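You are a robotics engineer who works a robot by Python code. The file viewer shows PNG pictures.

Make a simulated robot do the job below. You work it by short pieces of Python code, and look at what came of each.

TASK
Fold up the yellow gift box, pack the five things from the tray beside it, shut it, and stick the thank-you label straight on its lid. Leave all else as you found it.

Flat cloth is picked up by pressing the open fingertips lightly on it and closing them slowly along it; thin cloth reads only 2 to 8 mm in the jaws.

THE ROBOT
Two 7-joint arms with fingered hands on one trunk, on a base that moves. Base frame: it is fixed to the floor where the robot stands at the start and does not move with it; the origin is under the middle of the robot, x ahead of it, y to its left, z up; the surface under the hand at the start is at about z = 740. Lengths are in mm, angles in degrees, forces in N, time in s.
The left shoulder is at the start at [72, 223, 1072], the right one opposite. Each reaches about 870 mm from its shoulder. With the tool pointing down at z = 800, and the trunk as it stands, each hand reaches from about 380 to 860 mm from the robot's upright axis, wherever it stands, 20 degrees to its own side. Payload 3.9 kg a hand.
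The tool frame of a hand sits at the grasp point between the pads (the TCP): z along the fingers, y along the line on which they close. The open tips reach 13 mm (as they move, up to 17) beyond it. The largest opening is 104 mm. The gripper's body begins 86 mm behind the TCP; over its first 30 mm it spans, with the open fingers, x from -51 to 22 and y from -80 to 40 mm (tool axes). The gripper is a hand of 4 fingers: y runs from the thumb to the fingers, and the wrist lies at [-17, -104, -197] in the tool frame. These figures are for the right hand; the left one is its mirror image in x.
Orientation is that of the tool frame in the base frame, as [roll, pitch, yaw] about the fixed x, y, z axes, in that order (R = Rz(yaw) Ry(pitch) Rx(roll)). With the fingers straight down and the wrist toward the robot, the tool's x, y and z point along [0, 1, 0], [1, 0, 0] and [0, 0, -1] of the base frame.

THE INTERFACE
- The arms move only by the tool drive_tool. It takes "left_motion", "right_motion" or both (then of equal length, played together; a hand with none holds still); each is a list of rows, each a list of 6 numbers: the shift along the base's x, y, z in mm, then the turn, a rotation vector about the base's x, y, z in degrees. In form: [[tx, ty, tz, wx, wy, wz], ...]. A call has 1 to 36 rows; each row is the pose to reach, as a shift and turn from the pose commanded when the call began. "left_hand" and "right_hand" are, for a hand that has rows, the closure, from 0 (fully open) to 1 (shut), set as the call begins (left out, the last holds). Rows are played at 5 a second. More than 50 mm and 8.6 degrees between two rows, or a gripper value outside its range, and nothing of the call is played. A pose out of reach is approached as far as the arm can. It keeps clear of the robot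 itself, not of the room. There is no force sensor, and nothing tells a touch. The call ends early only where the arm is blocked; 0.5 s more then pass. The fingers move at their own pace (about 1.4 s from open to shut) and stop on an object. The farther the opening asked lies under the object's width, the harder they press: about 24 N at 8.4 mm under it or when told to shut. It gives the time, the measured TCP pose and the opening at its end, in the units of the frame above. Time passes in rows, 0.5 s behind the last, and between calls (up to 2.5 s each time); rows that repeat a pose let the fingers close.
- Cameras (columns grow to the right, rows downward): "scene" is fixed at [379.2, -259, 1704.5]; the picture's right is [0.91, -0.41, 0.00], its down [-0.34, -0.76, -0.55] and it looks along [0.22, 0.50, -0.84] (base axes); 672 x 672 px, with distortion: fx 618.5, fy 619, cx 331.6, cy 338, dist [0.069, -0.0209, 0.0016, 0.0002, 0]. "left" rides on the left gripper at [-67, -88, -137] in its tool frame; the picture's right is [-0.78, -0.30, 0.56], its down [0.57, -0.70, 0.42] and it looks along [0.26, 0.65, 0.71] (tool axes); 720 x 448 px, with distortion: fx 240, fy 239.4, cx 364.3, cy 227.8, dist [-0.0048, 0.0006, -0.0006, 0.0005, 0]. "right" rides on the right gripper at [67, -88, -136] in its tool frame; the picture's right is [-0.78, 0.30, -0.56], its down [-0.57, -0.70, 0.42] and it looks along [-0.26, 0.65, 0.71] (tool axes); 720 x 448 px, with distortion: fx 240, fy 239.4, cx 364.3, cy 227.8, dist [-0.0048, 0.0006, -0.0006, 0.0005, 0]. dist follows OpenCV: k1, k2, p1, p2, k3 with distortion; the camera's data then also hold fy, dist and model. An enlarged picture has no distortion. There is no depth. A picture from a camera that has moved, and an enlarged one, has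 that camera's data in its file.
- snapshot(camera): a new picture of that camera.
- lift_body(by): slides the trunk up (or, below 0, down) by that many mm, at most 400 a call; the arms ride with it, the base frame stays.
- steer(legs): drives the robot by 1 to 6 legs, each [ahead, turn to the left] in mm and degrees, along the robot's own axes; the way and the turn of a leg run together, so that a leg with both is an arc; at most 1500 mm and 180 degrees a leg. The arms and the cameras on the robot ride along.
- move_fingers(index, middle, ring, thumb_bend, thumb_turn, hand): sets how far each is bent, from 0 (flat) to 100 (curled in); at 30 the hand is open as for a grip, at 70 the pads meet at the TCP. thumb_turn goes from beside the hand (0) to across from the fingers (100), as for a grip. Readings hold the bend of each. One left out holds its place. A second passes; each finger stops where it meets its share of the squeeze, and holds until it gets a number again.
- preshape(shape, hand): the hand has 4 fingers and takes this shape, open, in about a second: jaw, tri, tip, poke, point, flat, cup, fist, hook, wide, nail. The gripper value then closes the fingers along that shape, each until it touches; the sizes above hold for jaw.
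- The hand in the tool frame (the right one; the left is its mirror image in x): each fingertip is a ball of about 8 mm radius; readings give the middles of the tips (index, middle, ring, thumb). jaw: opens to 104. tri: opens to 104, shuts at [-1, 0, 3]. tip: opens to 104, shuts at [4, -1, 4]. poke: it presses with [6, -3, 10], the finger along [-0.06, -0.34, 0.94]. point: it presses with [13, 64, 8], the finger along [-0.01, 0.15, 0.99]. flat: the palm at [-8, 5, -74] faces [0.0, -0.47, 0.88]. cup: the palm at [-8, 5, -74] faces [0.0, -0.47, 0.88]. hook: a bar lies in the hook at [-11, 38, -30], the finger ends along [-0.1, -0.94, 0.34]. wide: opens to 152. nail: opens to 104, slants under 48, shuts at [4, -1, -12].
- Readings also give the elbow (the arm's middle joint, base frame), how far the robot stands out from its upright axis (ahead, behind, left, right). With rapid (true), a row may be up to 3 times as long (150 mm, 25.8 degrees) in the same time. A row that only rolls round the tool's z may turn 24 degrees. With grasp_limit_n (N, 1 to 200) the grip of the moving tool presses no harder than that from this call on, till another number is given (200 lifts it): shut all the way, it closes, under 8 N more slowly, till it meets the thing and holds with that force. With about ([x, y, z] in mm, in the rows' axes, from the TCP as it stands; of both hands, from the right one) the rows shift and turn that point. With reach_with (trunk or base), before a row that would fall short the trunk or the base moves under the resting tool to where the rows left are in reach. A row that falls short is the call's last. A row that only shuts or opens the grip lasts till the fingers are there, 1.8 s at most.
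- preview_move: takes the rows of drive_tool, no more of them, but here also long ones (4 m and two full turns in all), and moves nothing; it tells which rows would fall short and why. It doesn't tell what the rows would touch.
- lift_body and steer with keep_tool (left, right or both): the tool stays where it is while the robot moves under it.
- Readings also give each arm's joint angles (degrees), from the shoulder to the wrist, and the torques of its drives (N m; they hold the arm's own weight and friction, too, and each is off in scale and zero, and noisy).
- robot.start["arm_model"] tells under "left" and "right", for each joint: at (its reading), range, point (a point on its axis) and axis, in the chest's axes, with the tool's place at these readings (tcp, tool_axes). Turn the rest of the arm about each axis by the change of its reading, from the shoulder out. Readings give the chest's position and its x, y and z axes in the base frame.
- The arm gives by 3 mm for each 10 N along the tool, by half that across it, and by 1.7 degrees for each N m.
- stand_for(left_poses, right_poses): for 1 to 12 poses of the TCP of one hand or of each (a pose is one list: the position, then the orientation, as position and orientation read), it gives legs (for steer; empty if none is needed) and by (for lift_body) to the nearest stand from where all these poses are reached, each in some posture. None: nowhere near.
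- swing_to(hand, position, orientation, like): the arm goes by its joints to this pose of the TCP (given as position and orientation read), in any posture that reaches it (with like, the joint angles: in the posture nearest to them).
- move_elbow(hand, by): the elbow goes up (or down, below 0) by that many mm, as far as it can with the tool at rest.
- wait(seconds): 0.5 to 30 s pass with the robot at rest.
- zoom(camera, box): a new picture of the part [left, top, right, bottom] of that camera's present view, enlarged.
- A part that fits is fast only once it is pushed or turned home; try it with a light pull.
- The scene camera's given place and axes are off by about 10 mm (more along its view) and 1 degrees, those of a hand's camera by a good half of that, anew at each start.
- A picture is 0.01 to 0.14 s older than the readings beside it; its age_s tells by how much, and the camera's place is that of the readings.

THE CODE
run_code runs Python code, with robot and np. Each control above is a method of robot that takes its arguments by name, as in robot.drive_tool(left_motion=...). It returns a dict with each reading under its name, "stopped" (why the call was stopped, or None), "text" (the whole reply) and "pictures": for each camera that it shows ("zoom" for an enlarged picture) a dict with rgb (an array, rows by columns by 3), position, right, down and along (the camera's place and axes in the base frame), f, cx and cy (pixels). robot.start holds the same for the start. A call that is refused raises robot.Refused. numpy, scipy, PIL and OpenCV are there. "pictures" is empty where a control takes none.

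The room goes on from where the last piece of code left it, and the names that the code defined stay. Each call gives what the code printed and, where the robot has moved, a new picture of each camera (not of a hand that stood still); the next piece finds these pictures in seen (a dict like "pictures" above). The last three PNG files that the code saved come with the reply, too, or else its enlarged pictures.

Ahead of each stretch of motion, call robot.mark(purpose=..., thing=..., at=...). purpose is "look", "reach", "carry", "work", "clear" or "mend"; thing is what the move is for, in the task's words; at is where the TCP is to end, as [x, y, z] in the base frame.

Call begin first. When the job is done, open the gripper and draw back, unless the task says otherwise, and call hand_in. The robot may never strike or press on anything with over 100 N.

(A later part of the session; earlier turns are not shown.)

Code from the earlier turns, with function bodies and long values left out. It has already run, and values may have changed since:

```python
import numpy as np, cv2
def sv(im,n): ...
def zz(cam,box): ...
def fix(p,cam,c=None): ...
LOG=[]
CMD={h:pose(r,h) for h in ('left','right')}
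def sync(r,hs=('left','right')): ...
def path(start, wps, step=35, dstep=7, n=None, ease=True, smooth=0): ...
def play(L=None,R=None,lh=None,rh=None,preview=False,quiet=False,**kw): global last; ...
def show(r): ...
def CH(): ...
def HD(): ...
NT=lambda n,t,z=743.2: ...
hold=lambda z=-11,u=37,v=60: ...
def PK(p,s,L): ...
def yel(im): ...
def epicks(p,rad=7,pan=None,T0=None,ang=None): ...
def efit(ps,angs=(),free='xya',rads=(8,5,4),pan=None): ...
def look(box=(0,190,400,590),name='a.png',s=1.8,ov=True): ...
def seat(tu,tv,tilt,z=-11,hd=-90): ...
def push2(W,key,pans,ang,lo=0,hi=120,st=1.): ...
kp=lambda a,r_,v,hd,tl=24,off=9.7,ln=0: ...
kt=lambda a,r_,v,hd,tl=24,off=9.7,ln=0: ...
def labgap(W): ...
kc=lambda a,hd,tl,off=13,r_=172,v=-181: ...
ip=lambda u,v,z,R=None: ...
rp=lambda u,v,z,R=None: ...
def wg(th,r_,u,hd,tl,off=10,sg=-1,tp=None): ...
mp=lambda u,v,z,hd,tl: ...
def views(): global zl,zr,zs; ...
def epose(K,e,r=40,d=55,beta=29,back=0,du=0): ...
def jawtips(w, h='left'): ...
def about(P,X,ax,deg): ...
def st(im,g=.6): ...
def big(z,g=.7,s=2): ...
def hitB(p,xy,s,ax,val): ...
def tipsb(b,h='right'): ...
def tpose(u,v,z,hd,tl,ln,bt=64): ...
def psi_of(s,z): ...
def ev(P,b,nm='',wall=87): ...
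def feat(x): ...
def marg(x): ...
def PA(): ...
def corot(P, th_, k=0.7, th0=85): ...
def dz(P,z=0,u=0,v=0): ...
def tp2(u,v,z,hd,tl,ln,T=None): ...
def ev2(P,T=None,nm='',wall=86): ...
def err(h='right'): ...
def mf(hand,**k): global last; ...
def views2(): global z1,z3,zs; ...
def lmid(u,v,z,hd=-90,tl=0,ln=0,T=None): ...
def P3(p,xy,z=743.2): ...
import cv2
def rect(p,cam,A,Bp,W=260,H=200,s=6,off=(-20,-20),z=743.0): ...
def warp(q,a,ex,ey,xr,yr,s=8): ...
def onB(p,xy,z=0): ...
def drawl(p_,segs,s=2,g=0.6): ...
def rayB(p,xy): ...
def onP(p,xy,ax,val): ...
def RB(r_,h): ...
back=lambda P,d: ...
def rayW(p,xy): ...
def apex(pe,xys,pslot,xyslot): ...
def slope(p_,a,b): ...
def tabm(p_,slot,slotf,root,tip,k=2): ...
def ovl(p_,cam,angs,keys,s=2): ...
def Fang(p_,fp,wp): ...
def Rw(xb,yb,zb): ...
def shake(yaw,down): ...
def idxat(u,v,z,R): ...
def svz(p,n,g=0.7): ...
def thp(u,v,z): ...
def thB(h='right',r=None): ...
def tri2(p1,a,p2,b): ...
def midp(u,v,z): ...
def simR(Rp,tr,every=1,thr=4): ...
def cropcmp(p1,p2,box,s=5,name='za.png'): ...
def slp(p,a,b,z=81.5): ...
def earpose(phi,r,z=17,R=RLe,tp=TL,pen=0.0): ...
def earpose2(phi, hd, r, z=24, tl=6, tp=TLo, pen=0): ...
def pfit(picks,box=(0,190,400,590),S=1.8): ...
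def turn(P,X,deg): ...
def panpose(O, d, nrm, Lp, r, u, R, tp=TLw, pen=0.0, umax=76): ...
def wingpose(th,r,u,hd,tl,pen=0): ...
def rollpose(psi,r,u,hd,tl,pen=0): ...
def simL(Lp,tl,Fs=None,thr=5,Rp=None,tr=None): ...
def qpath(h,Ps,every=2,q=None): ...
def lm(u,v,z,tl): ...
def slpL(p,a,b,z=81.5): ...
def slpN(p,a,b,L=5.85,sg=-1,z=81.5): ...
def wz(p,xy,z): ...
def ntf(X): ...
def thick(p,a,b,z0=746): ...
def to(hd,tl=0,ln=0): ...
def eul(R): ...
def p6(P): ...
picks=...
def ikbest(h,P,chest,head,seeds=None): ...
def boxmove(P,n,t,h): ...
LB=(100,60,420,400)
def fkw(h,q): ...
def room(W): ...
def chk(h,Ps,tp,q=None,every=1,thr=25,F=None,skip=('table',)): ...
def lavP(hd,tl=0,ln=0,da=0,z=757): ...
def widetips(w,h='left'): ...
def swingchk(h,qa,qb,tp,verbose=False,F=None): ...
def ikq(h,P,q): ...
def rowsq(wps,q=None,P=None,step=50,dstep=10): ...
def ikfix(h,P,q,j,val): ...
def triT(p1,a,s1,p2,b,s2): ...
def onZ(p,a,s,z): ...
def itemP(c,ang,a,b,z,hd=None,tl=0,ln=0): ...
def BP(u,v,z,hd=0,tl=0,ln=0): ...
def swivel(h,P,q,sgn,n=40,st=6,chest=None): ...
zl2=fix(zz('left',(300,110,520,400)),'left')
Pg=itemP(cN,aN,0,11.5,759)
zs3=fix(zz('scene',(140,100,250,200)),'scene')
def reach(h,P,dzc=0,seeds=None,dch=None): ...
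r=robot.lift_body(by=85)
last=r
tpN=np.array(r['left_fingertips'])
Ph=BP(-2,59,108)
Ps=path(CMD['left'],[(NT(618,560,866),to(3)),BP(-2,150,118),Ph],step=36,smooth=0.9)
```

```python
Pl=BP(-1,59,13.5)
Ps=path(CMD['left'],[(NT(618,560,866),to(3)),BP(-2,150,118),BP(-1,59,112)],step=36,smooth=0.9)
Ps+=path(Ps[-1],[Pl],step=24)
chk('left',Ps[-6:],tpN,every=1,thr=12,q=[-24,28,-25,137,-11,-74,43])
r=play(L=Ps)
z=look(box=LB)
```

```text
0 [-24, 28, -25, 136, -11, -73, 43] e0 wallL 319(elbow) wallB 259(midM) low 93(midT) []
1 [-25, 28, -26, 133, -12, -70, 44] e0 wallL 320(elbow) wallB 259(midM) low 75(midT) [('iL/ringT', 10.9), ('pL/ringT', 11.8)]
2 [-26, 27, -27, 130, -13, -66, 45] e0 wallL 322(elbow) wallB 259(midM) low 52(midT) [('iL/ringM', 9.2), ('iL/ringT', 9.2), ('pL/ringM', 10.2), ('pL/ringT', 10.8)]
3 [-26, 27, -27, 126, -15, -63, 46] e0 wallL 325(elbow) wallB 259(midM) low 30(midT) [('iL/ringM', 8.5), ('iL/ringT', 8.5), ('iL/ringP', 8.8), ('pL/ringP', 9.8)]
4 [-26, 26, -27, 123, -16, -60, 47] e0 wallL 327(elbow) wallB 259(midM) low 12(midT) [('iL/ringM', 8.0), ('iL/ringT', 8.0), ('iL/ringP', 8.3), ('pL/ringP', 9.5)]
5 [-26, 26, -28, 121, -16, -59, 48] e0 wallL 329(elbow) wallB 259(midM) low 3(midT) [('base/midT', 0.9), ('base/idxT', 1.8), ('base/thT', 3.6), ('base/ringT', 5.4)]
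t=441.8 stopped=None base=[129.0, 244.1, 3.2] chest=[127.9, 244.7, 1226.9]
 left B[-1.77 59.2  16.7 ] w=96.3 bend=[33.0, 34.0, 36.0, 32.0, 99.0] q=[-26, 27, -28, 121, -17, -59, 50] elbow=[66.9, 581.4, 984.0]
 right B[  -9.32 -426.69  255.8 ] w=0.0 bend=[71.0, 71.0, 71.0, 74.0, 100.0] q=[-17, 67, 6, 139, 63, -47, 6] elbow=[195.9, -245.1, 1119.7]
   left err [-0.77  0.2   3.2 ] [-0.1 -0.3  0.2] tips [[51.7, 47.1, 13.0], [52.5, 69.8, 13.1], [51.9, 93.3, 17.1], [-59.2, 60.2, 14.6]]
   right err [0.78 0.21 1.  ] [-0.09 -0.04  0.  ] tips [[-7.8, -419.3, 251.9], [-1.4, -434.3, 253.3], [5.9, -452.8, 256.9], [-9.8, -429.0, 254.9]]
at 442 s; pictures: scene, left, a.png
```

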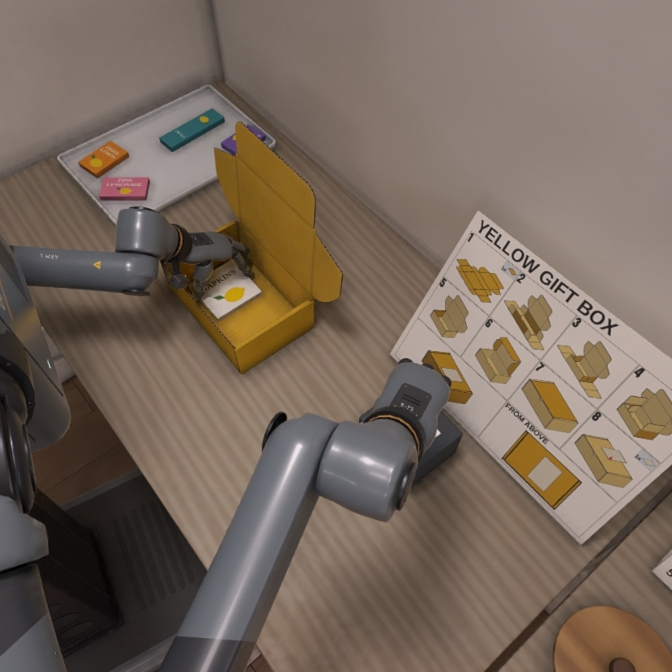

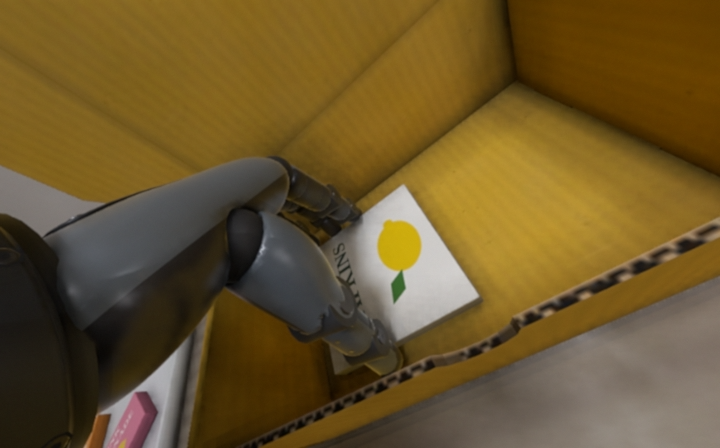

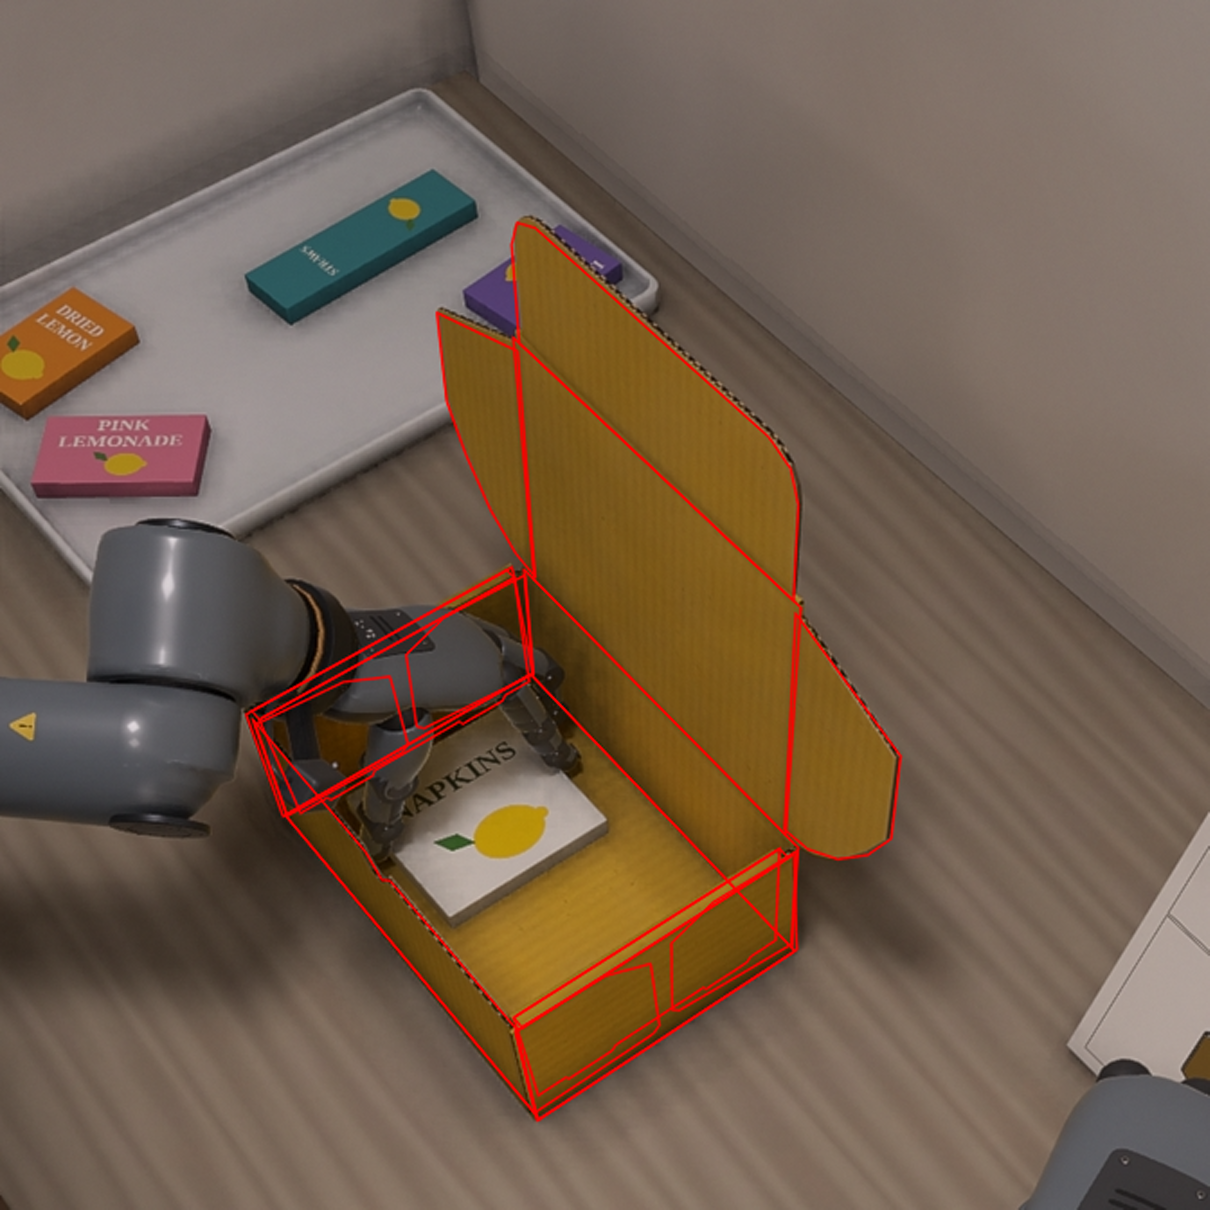

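```python
robot.mark(purpose='clear',thing='napkins',at=[round(float(x),1) for x in BP(-1,59,115)[0]])
Pl2=BP(-2,59,17)
r=play(L=[Pl2],lh=0.29,quiet=True); print(r['left_width'],np.round(thB('left'),1),r['left_fingertips'])
cL=(874.5,666.0); aL=9.5
Pa=itemP(cL,aL,25-61,1,790,tl=1.5)
Ps=path(Pl2,[BP(-2,59,116),BP(-2,150,120),(NT(630,560,858),to(4)),Pa],step=40,smooth=0.8)
chk('left',Ps,np.array(r['left_fingertips']),every=1,thr=12)
play(L=Ps,preview=True)
```

```text
99.9 [[ 54.1  48.5  12.9]
 [ 55.1  71.5  13.6]
 [ 52.   95.2  18.3]
 [-61.5  59.7  16.8]] [[-12.0, 56.2, 4.7], [11.0, 57.3, 4.0], [34.7, 54.4, -0.7], [0.0, -59.3, 0.8]]
0 [-26, 28, -28, 124, -15, -61, 48] e0 wallL 319(elbow) wallB 258(midM) low 22(idxT) [('F/thM', 7.8), ('iL/ringM', 8.1), ('iL/ringT', 8.1), ('iL/ringP', 8.5)]
1 [-25, 29, -27, 130, -13, -66, 47] e0 wallL 315(elbow) wallB 258(midM) low 53(idxT) [('F/thM', 7.9), ('F/thT', 8.9), ('iL/ringM', 9.0), ('iL/ringT', 9.0)]
2 [-25, 30, -26, 135, -10, -72, 45] e0 wallL 311(elbow) wallB 258(midM) low 88(idxT) []
3 [-27, 32, -21, 139, -6, -73, 43] e0 wallL 300(elbow) wallB 258(midM) low 106(idxT) []
4 [-31, 34, -14, 140, 0, -69, 40] e0 wallL 286(elbow) wallB 258(midM) low 108(idxT) []
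5 [-34, 36, -7, 140, 7, -66, 36] e0 wallL 275(elbow) wallB 256(midM) low 109(idxT) []
6 [-36, 37, 0, 138, 13, -63, 34] e0 wallL 267(elbow) wallB 251(midM) low 108(idxT) []
7 [-37, 39, 5, 135, 19, -60, 31] e0 wallL 259(elbow) wallB 245(midM) low 106(idxT) []
8 [-36, 40, 9, 131, 23, -59, 29] e0 wallL 252(elbow) wallB 231(midM) low 102(idxT) []
9 [-31, 42, 9, 124, 26, -57, 28] e0 wallL 247(elbow) wallB 202(midM) low 93(idxT) []
10 [-25, 43, 7, 116, 27, -56, 28] e0 wallL 245(elbow) wallB 170(midM) low 82(idxT) []
11 [-18, 44, 6, 108, 29, -55, 26] e0 wallL 246(elbow) wallB 137(midM) low 72(idxT) []
12 [-12, 45, 4, 100, 30, -53, 24] e0 wallL 237(palm) wallB 105(midM) low 61(idxT) []
13 [-5, 45, 2, 90, 32, -51, 22] e0 wallL 221(palm) wallB 72(midM) low 51(idxT) []
14 [2, 45, 0, 81, 33, -48, 20] e0 wallL 208(ringM) wallB 46(midM) low 42(idxT) []
15 [5, 45, -1, 77, 34, -47, 18] e0 wallL 201(ringM) wallB 33(midM) low 38(idxT) []
every row is in reach
left fingertips at the last pose, as now bent (base frame): [[706.0, 861.0, 789.0], [698.0, 882.0, 788.0], [687.0, 902.0, 792.0], [594.0, 825.0, 788.0]]
at 443 s; pictures: scene, left
```

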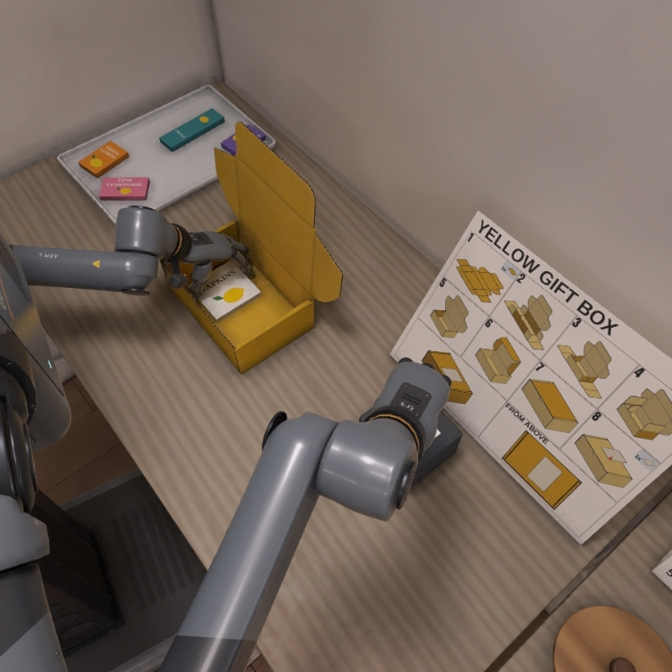

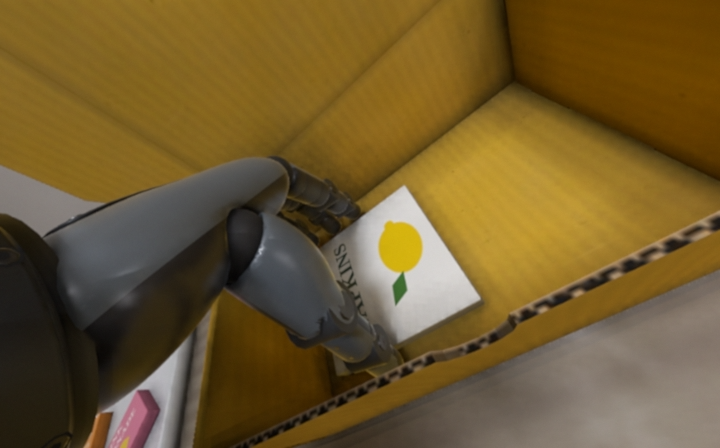

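```python
s_=robot.snapshot(camera='left'); print({k:s_[k] for k in s_ if k in ('left_width','left_fingertips','left_bend')})
```

```text
{}
at 443 s; pictures: none, as the robot has not moved
```

```python
robot.mark(purpose='reach',thing='lavender sugar in the tray',at=[round(float(x),1) for x in itemP(cL,aL,-36,1,772)[0]])
Ps=[dz(Pl2,2),dz(Pl2,9)]+Ps
r=play(L=Ps); print(r['left_fingertips'])
zl=fix(zz('left',(280,130,480,360)),'left'); sv(cv2.resize(zl['rgb'],None,fx=2.4,fy=2.4,interpolation=cv2.INTER_CUBIC),'a.png')
z=look(box=LB,name='b.png')
```

```text
t=446.6 stopped=None base=[129.0, 244.1, 3.2] chest=[126.7, 245.2, 1226.9]
 left B[226.51 367.36  46.1 ] w=106.6 bend=[29.0, 29.0, 29.0, 37.0, 98.0] q=[5, 46, -2, 77, 34, -48, 18] elbow=[224.7, 680.1, 1028.3]
 right B[  -9.35 -426.78  257.1 ] w=0.0 bend=[71.0, 71.0, 71.0, 74.0, 100.0] q=[-17, 67, 6, 140, 63, -47, 6] elbow=[192.7, -240.7, 1115.1]
   left err [ 0.69  1.32 -0.7 ] [0.03 0.41 0.  ] tips [[287.2, 365.8, 45.1], [285.2, 388.4, 44.3], [281.5, 411.2, 49.1], [164.5, 357.5, 45.2]]
   right err [0.75 0.12 2.3 ] [-0.09 -0.04  0.  ] tips [[-7.8, -419.4, 253.2], [-1.4, -434.4, 254.6], [5.9, -452.9, 258.2], [-9.8, -429.1, 256.2]]
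[[-11.6, 59.6, 2.1], [11.1, 61.3, 3.0], [34.2, 61.5, -1.8], [0.5, -62.8, -0.3]]
at 447 s; pictures: scene, left, a.png, b.png
```

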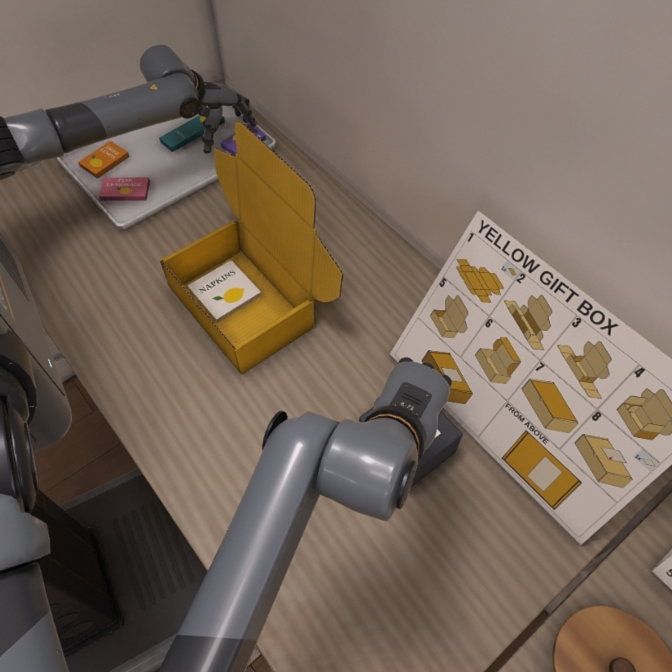

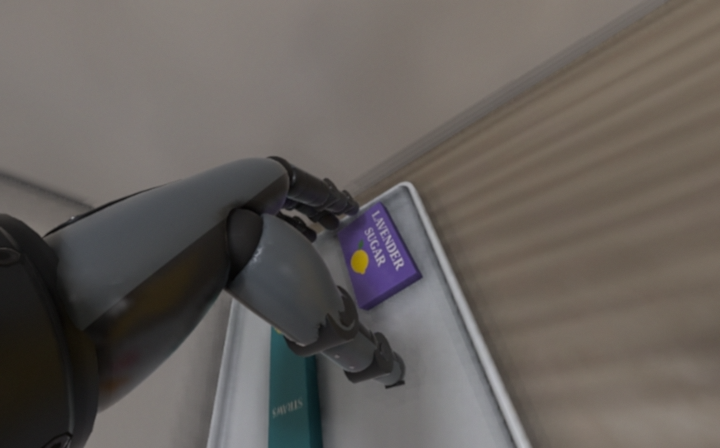

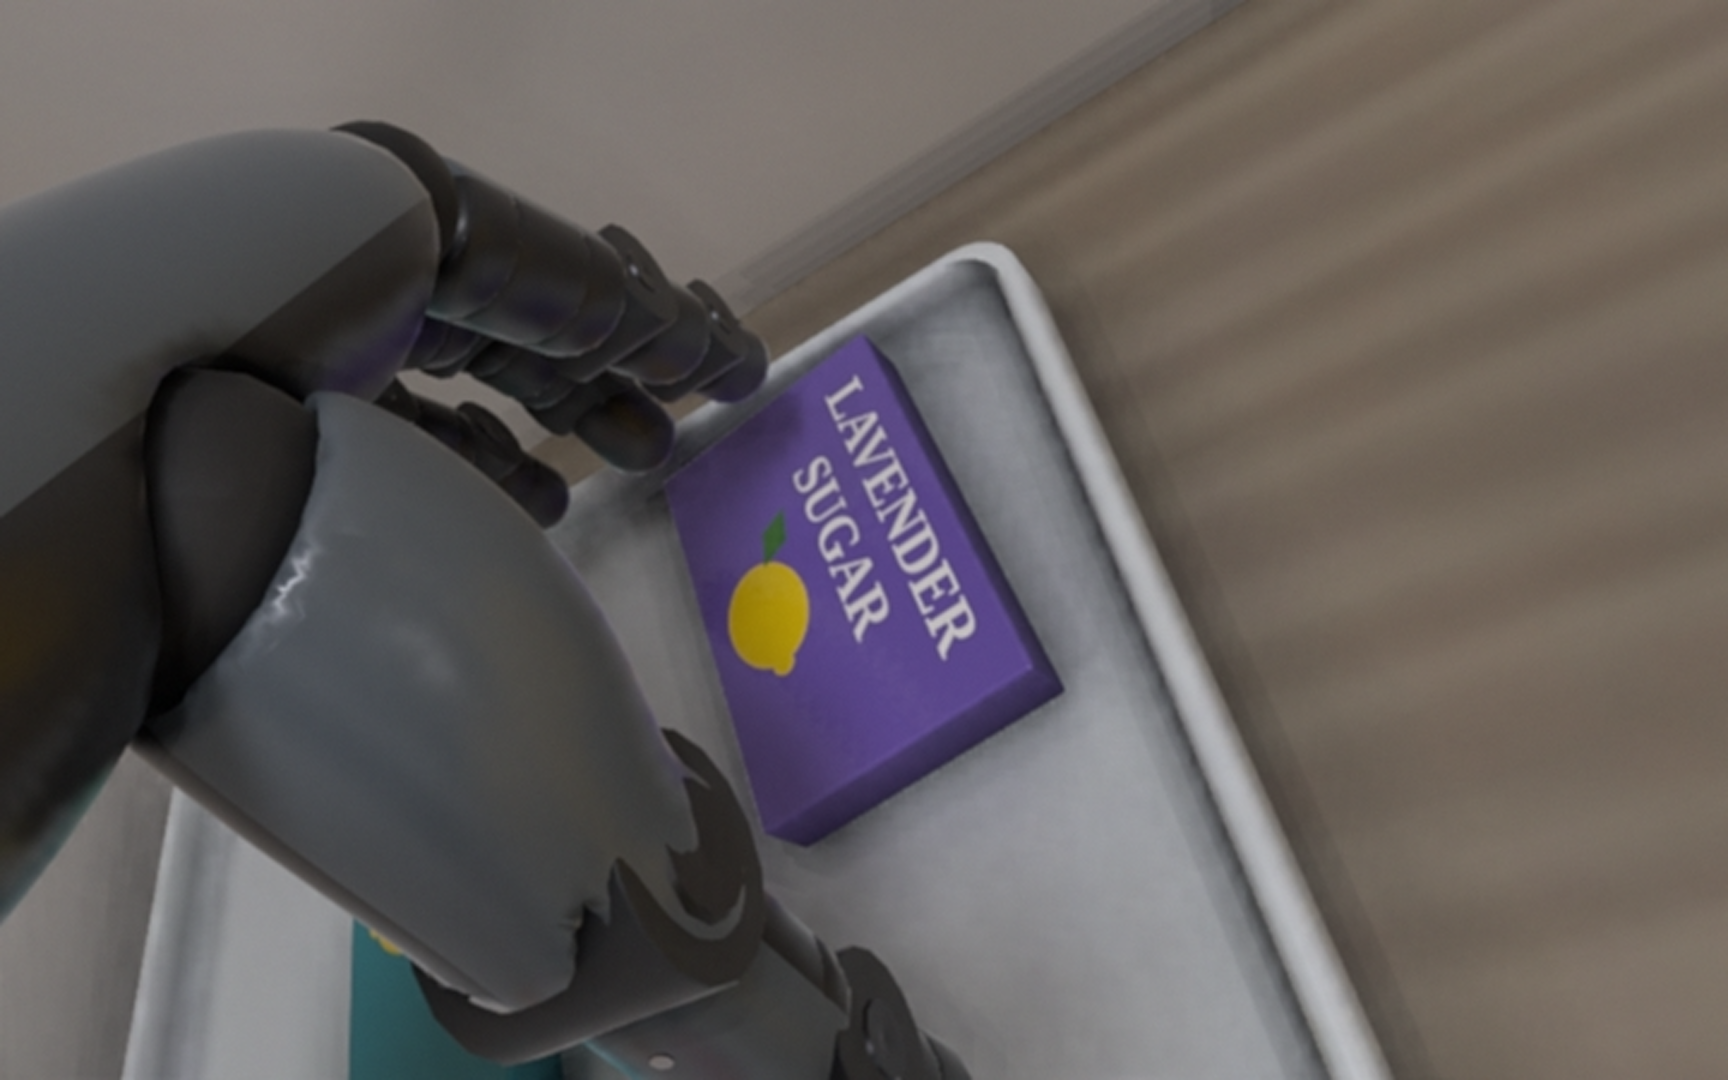

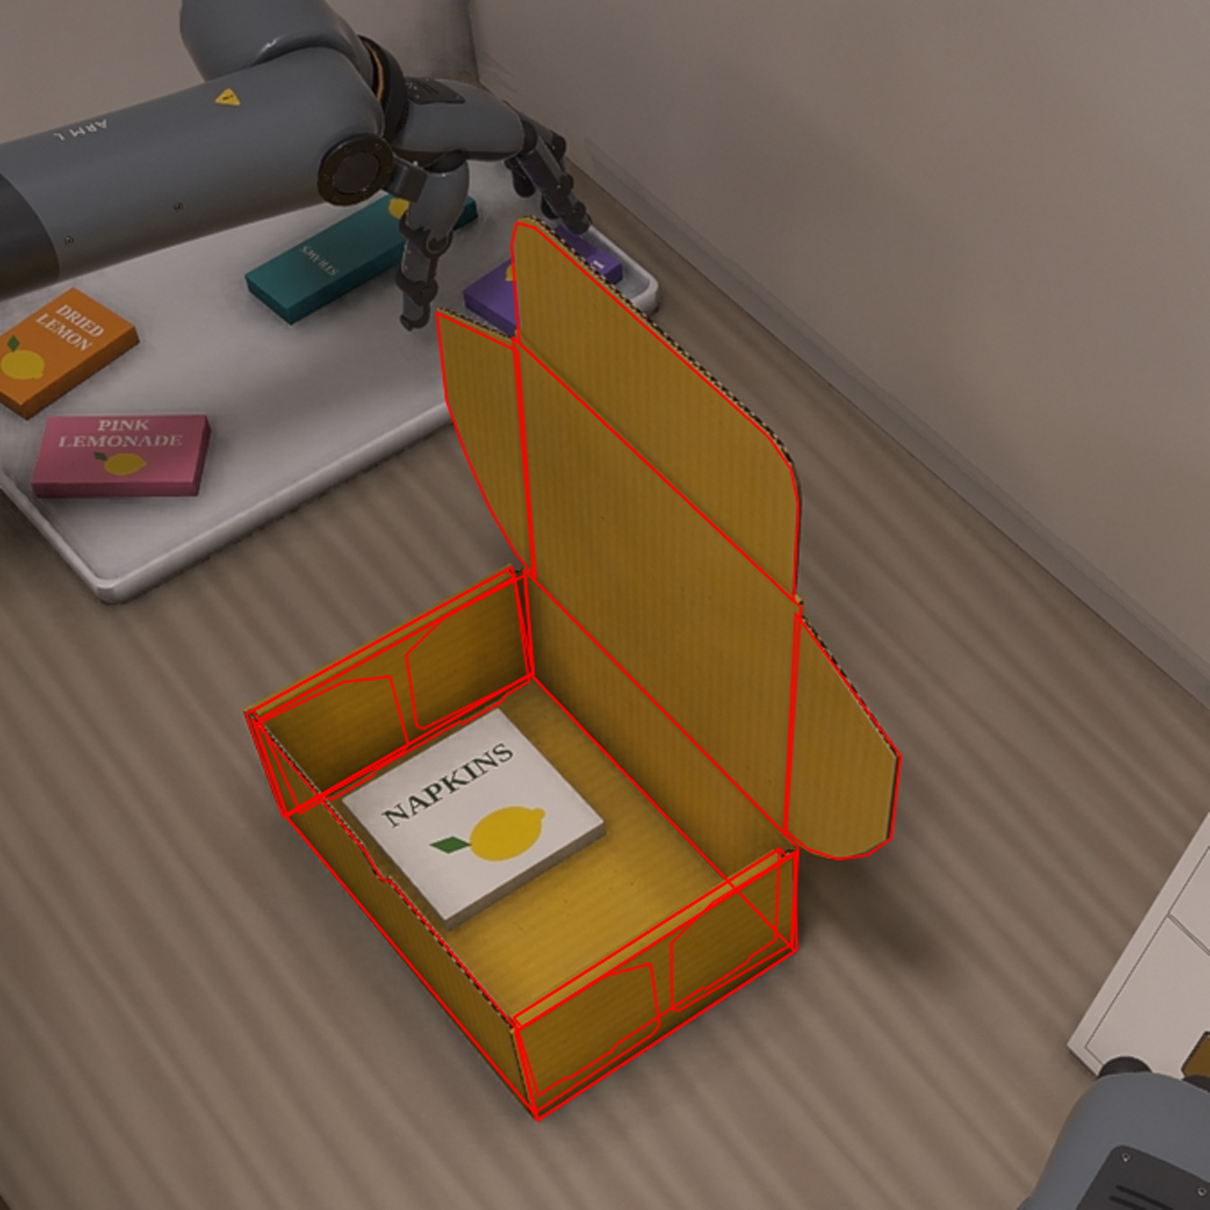

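```python
for nm,a in {'FR':(863,335),'FL':(665,485),'NR':(1032,668),'NL':(766,833)}.items(): print(nm,onZ(zl,a,2.4,759),onZ(zl,a,2.4,761))
for nm,a in {'NRb':(1064,690),'NLb':(806,847)}.items(): print(nm,onZ(zl,a,2.4,747))
for nm,a,b in (('FR',(863,335),(751,82)),('FL',(665,485),(611,191)),('NRb',(1064,690),(874,273)),('NLb',(806,847),(700,392)),('leaf',(781,511),(691,194))): print(nm,triT(zl,a,2.4,zl2,b,2.4))
for nm,a in {'NL':(342,799),'FL':(499,707),'FR':(605,822),'NR':(447,921)}.items(): print('nap',nm,onZ(z,a,1.8,756)-np.array([613,295]))
```

```text
FR [919.4 644.5] [917.4 643.6]
FL [910.4 699.1] [908.6 697.6]
NR [836.6 630.9] [835.6 630.3]
NL [827.6 685. ] [826.8 683.7]
NRb [836.4 630.7]
NLb [827.5 684.9]
FR (array([918.5, 645.1, 760.7]), np.float64(2.6))
FL (array([907.4, 697.6, 763.2]), np.float64(2.7))
NRb (array([835.4, 630.9, 750.3]), np.float64(2.5))
NLb (array([826.6, 684.3, 750.6]), np.float64(2.8))
leaf (array([888. , 671.7, 760.5]), np.float64(2.6))
nap NL [-52.9  99.4]
nap FL [ 47.2 100.2]
nap FR [46.7 -0.5]
nap NR [-52.8  -1.8]
at 447 s; pictures: none, as the robot has not moved
```

```python
cL=(873.5,664.9)
Pd=itemP(cL,aL,25-60,0,767.6,tl=1.5)
robot.mark(purpose='work',thing='draw the lavender sugar away from the tray rim',at=[round(float(x),1) for x in itemP(cL,aL,-67,0,767.6)[0]])
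r=play(L=path(CMD['left'],[Pd],step=8,n=4))
e=err('left'); 
if -0.3<e[0][2]<3:
    Pd2=itemP(cL,aL,25-60-33,0,767.6,tl=1.5)
    r=play(L=path(Pd,[Pd2],step=9,n=5))
zl=fix(zz('left',(280,130,480,360)),'left'); sv(cv2.resize(zl['rgb'],None,fx=2.4,fy=2.4,interpolation=cv2.INTER_CUBIC),'a.png')
```

```text
t=447.6 stopped=None base=[129.0, 244.1, 3.2] chest=[126.3, 245.0, 1226.9]
 left B[225.87 364.84  26.2 ] w=106.7 bend=[29.0, 29.0, 29.0, 37.0, 98.0] q=[6, 44, -3, 74, 33, -45, 18] elbow=[231.7, 674.1, 1023.1]
 right B[  -9.66 -426.81  257.3 ] w=0.0 bend=[71.0, 71.0, 71.0, 74.0, 100.0] q=[-17, 68, 6, 140, 63, -47, 6] elbow=[192.7, -240.7, 1115.1]
   left err [-0.11  0.72  1.8 ] [0.26 0.25 0.  ] tips [[286.6, 363.2, 25.4], [284.6, 385.9, 24.6], [280.8, 408.7, 29.6], [163.9, 355.0, 25.1]]
   right err [0.44 0.1  2.5 ] [-0.09 -0.04  0.  ] tips [[-8.2, -419.4, 253.4], [-1.7, -434.4, 254.8], [5.6, -452.9, 258.4], [-10.1, -429.2, 256.4]]
t=448.8 stopped=None base=[129.0, 244.1, 3.2] chest=[126.3, 245.0, 1226.9]
 left B[194.41 358.42  24.9 ] w=108.2 bend=[29.0, 29.0, 29.0, 37.0, 98.0] q=[-2, 43, 0, 82, 30, -46, 21] elbow=[192.0, 672.9, 1013.3]
 right B[  -9.66 -426.81  257.2 ] w=0.0 bend=[71.0, 71.0, 71.0, 74.0, 100.0] q=[-17, 68, 6, 140, 63, -47, 6] elbow=[192.7, -240.7, 1115.1]
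   left err [ 0.98 -0.26  0.5 ] [0.28 0.15 0.6 ] tips [[255.2, 357.5, 24.2], [252.9, 380.1, 23.5], [248.9, 402.8, 28.4], [132.5, 347.9, 23.7]]
   right err [0.44 0.1  2.4 ] [0. 0. 0.] tips [[-8.2, -419.4, 253.3], [-1.7, -434.4, 254.7], [5.6, -452.9, 258.2], [-10.1, -429.2, 256.3]]
at 449 s; pictures: scene, left, a.png
```

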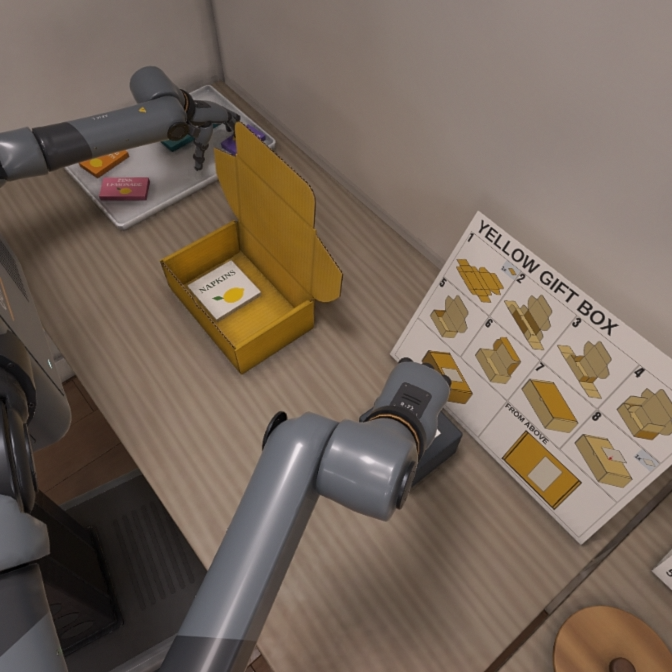

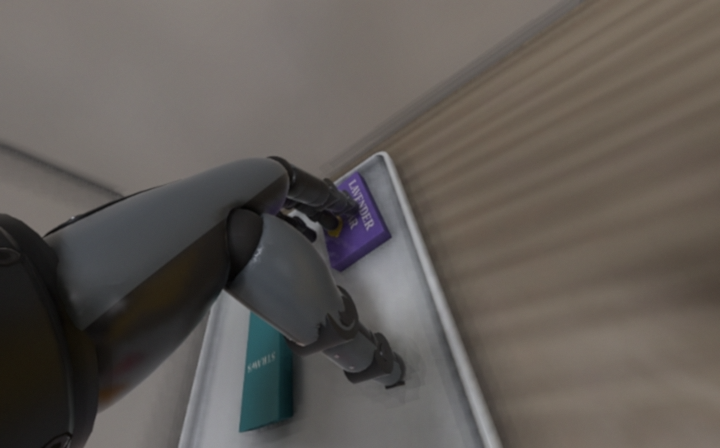

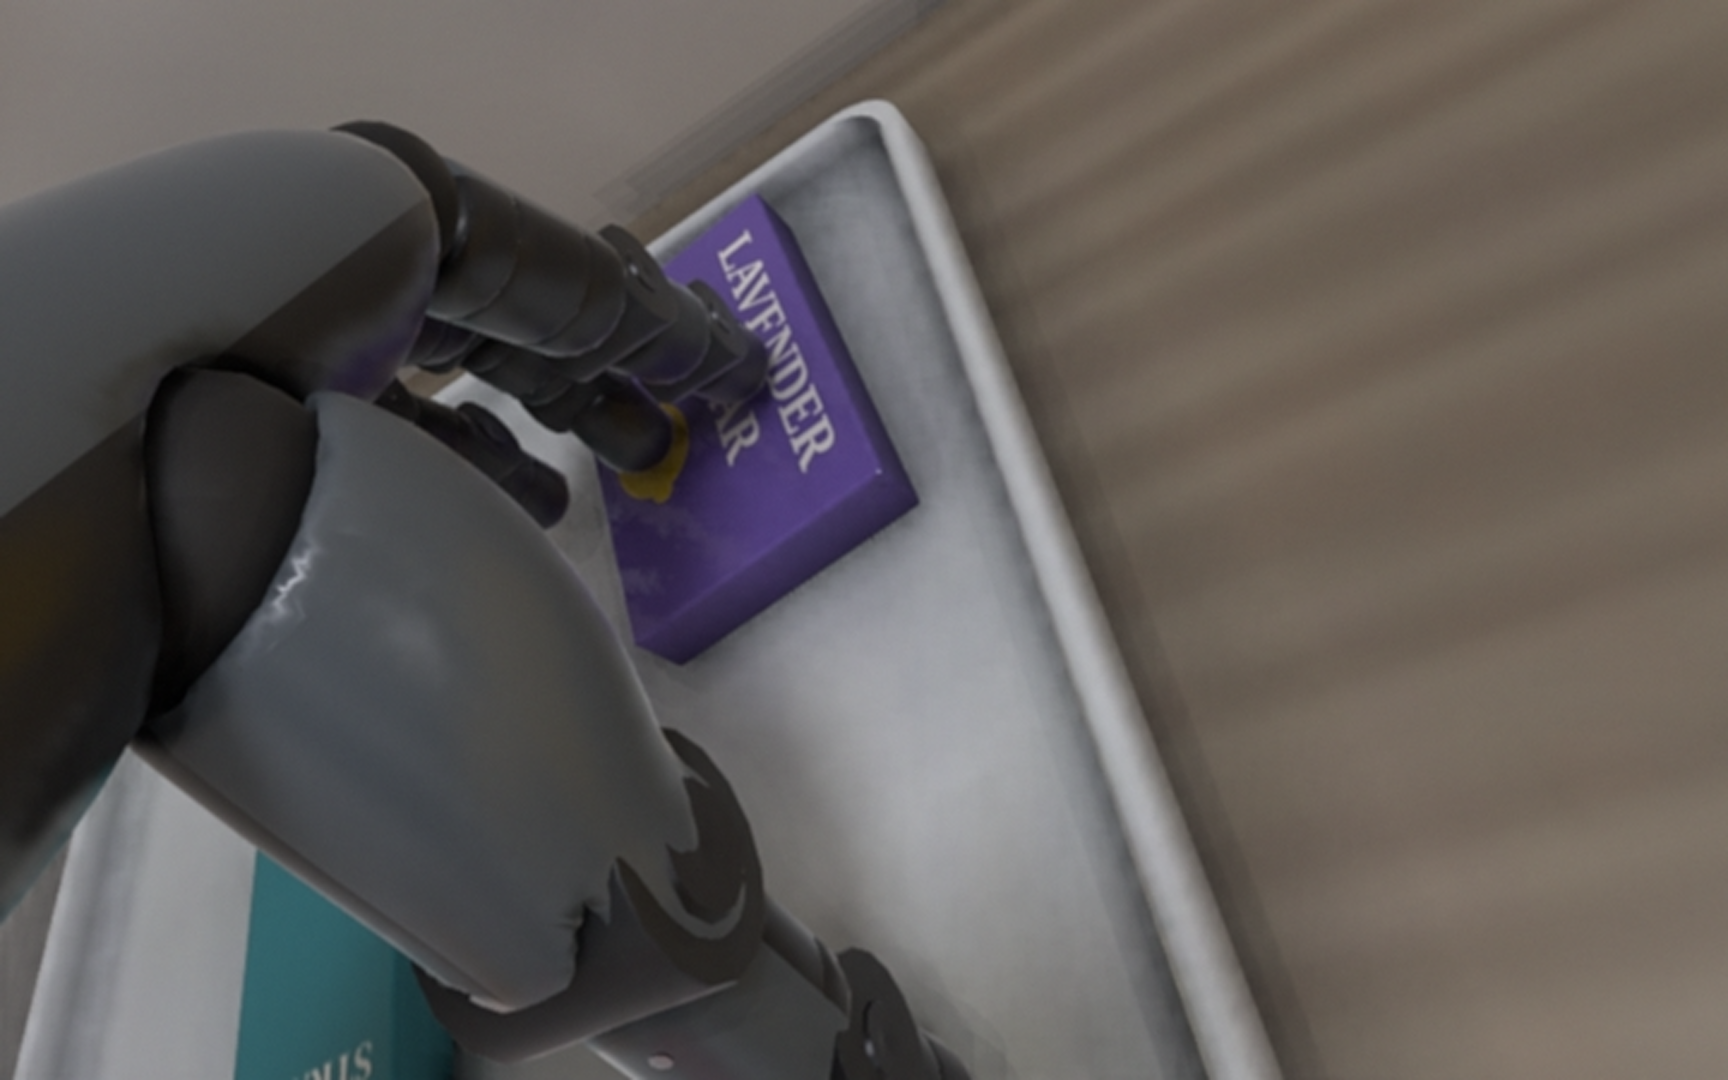

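```python
for nm,a in {'FR':(758,193),'NR':(878,471),'NL':(634,643)}.items(): print(nm,onZ(zl,a,2.4,759),onZ(zl,a,2.4,757))
for nm,a in {'NRb':(919,501),'NLb':(681,664)}.items(): print(nm,onZ(zl,a,2.4,747))
print(last['left_fingertips'],[np.round(x['left_joint torques'],2).tolist() for x in LOG[-3:]])
```

```text
FR [922.7 646.5] [925.5 647.6]
NR [838.4 633.5] [839.9 634.4]
NL [829.3 688.7] [830.7 690.4]
NRb [837.7 632.5]
NLb [828.7 687.7]
[[-11.6, 59.6, 2.1], [11.1, 61.3, 3.0], [34.2, 61.5, -1.8], [0.5, -62.8, -0.3]] [[9.36, 12.1, 6.98, 5.82, -0.98, 0.65, 0.08], [8.95, 11.24, 6.11, 5.38, -0.79, 0.46, 0.03], [7.51, 11.63, 6.75, 5.57, -0.76, 0.38, 0.05]]
at 449 s; pictures: none, as the robot has not moved
```

```python
Pd3=itemP(cL,aL,25-60-33,0,764.4,tl=1.5)
r=play(L=[dz(Pd2,-2),Pd3]); print(r['left_fingertips'],r['left_joint torques'])
e=err('left')
if e[0][2]>1.2:
    Pd4=itemP(cL,aL,25-60-33-32,0,764.4,tl=1.5)
    r=play(L=path(Pd3,[Pd4],step=9,n=5))
zl=fix(zz('left',(280,130,480,360)),'left'); sv(cv2.resize(zl['rgb'],None,fx=2.4,fy=2.4,interpolation=cv2.INTER_CUBIC),'a.png')
```

```text
t=449.4 stopped=None base=[129.0, 244.1, 3.2] chest=[127.7, 243.6, 1226.0]
 left B[193.52 359.78  24.7 ] w=107.3 bend=[29.0, 29.0, 29.0, 37.0, 98.0] q=[-2, 43, 0, 82, 30, -45, 22] elbow=[191.9, 671.2, 1012.6]
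 right B[ -10.73 -426.54  256.3 ] w=0.0 bend=[71.0, 71.0, 71.0, 74.0, 100.0] q=[-17, 68, 6, 140, 63, -47, 6] elbow=[192.7, -240.7, 1115.1]
   left err [0.09 1.1  3.5 ] [ 0.45 -0.23  0.5 ] tips [[254.3, 358.7, 24.4], [252.0, 381.4, 23.7], [248.1, 404.1, 28.7], [131.6, 349.4, 23.0]]
   right err [-0.63  0.37  1.5 ] [ 0.04 -0.09 -0.  ] tips [[-9.2, -419.2, 252.4], [-2.8, -434.1, 253.8], [4.5, -452.7, 257.3], [-11.2, -428.9, 255.4]]
[[-11.6, 59.6, 2.1], [11.1, 61.3, 3.0], [34.2, 61.5, -1.8], [0.5, -62.8, -0.3]] [6.17, 9.99, 5.64, 4.53, -0.68, 0.13, -0.03]
t=450.8 stopped=None base=[129.1, 244.1, 3.2] chest=[127.6, 244.8, 1228.1]
 left B[162.5  353.86  24.8 ] w=108.0 bend=[29.0, 29.0, 29.0, 37.0, 98.0] q=[-9, 43, 1, 89, 28, -45, 24] elbow=[159.3, 668.4, 1016.9]
 right B[ -10.27 -426.34  256.2 ] w=0.0 bend=[71.0, 71.0, 71.0, 74.0, 100.0] q=[-17, 67, 5, 140, 63, -47, 6] elbow=[193.2, -241.4, 1118.8]
   left err [0.62 0.46 3.6 ] [ 0.46 -0.33  0.5 ] tips [[223.2, 352.8, 24.6], [221.0, 375.5, 23.9], [217.0, 398.2, 28.9], [100.6, 343.5, 23.0]]
   right err [-0.17  0.56  1.4 ] [0. 0. 0.] tips [[-8.8, -419.0, 252.3], [-2.3, -434.0, 253.7], [5.0, -452.5, 257.2], [-10.7, -428.7, 255.3]]
at 451 s; pictures: scene, left, a.png
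```

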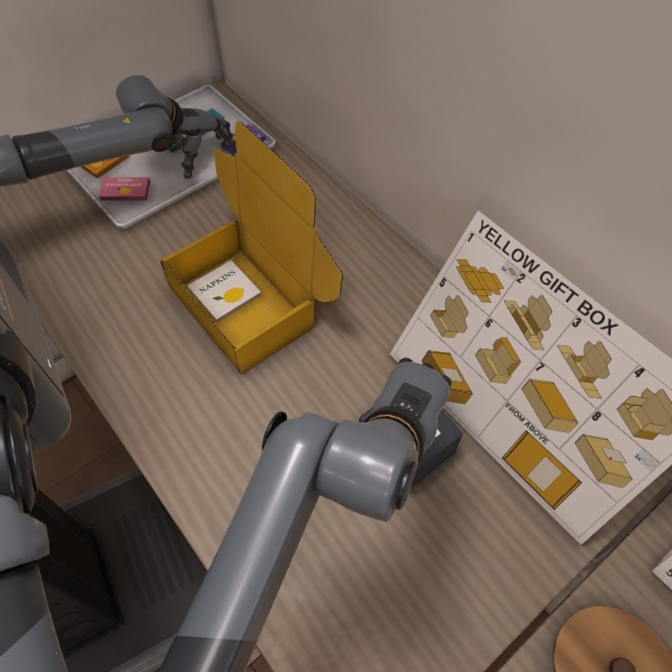

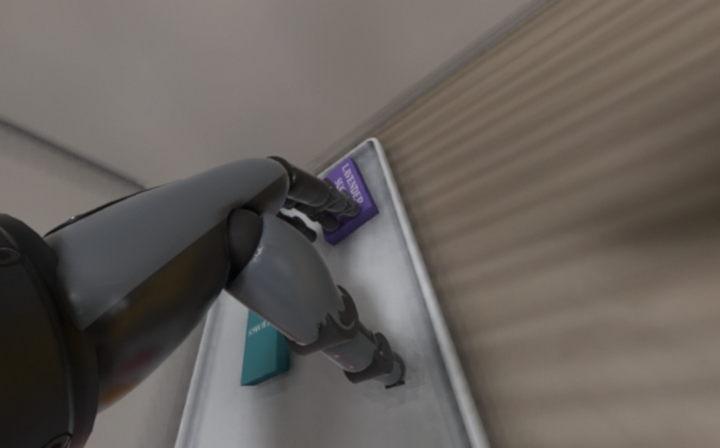

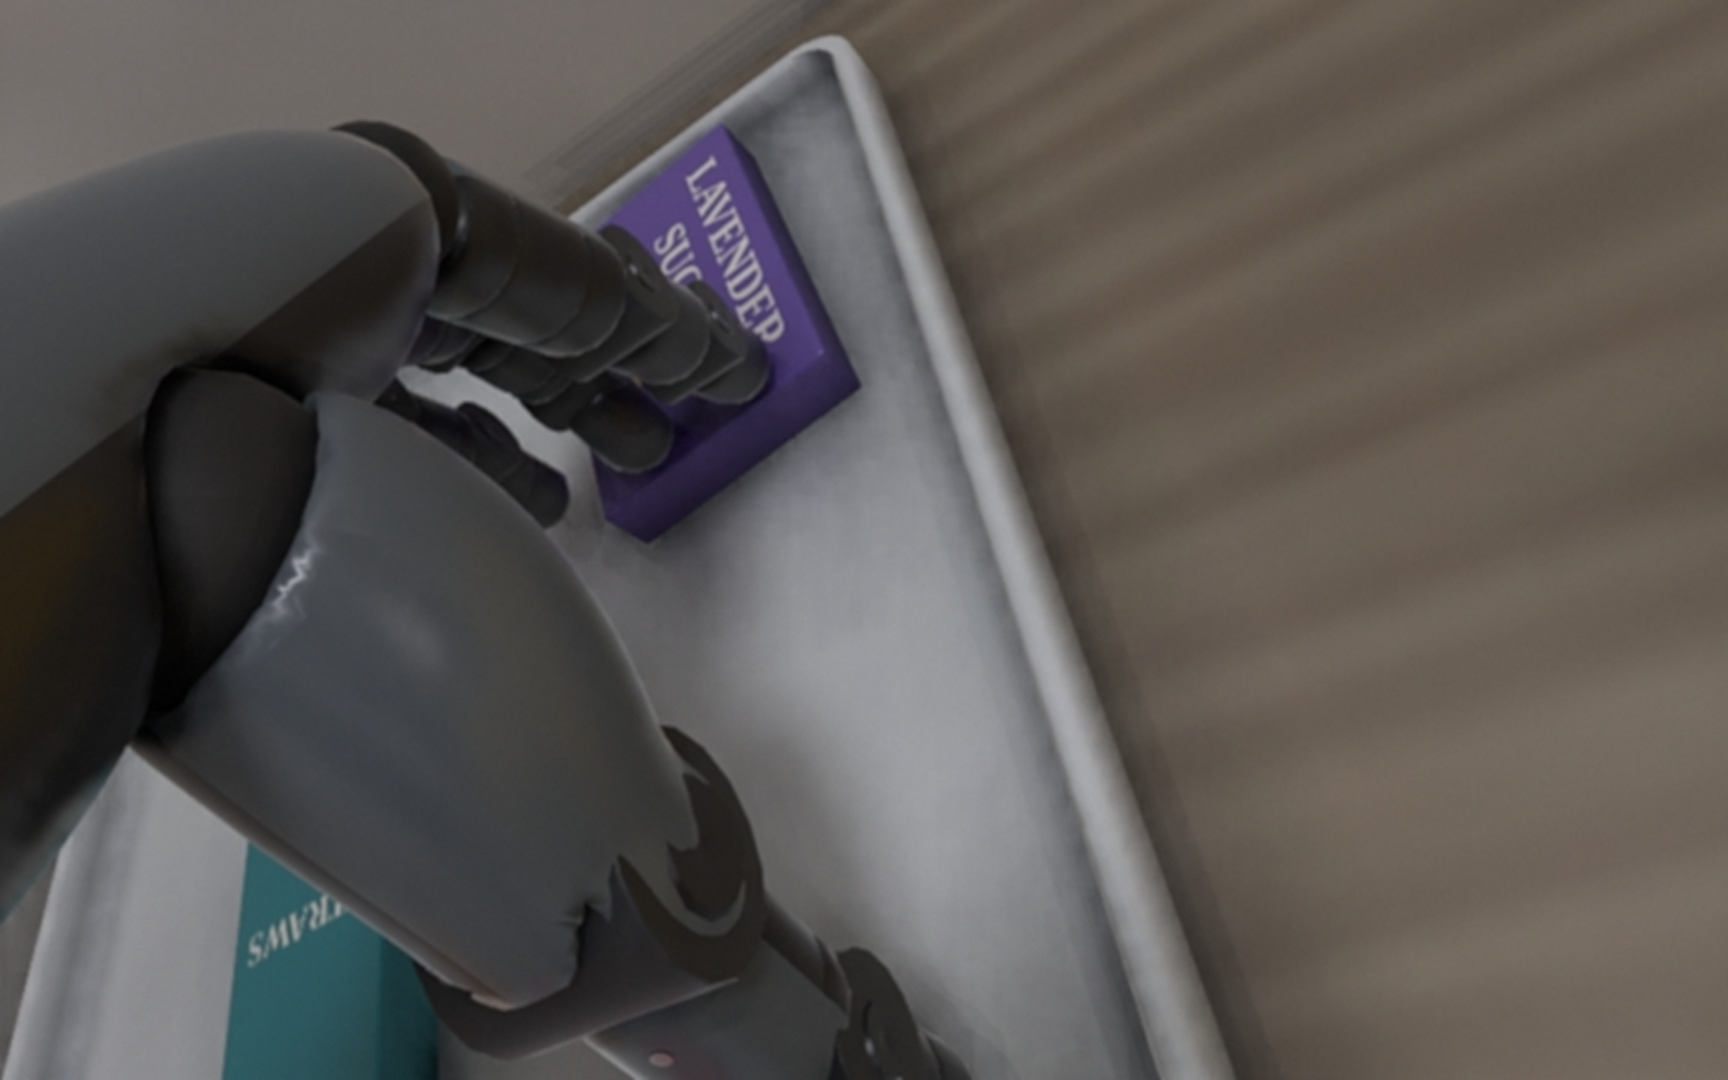

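```python
zl4=fix(zz('left',(300,125,400,200)),'left'); sv(cv2.resize((255*(zl4['rgb']/255.)**0.7).astype(np.uint8),None,fx=2,fy=2,interpolation=cv2.INTER_CUBIC),'a.png')
zs4=fix(zz('scene',(200,70,300,170)),'scene'); sv(cv2.resize((255*(zs4['rgb']/255.)**0.7).astype(np.uint8),None,fx=1.8,fy=1.8,interpolation=cv2.INTER_CUBIC),'b.png')
print([onZ(zl2,a,2.4,741.2) for a in ((505,228),(660,112),(820,0))])
for zz_ in (754,757,760): print(zz_,[onZ(zl2,a,2.4,zz_) for a in ((530,245),(700,115),(812,35))],[onZ(zl2,a,2.4,zz_) for a in ((515,232),(700,98),(815,18))])
```

```text
[array([961.2, 766.2]), array([966.7, 689. ]), array([967.5, 621.9])]
754 [array([922.7, 741.7]), array([930.7, 668. ]), array([932.7, 626. ])] [array([934.7, 748.8]), array([938.9, 666.7]), array([939.6, 623.4])]
757 [array([918.2, 739.1]), array([926. , 666.6]), array([928. , 625.5])] [array([930., 746.]), array([934.1, 665.4]), array([934.7, 622.9])]
760 [array([913.6, 736.4]), array([921.4, 665.3]), array([923.3, 625. ])] [array([925.2, 743.2]), array([929.2, 664.1]), array([929.9, 622.5])]
at 451 s; pictures: a.png, b.png
```

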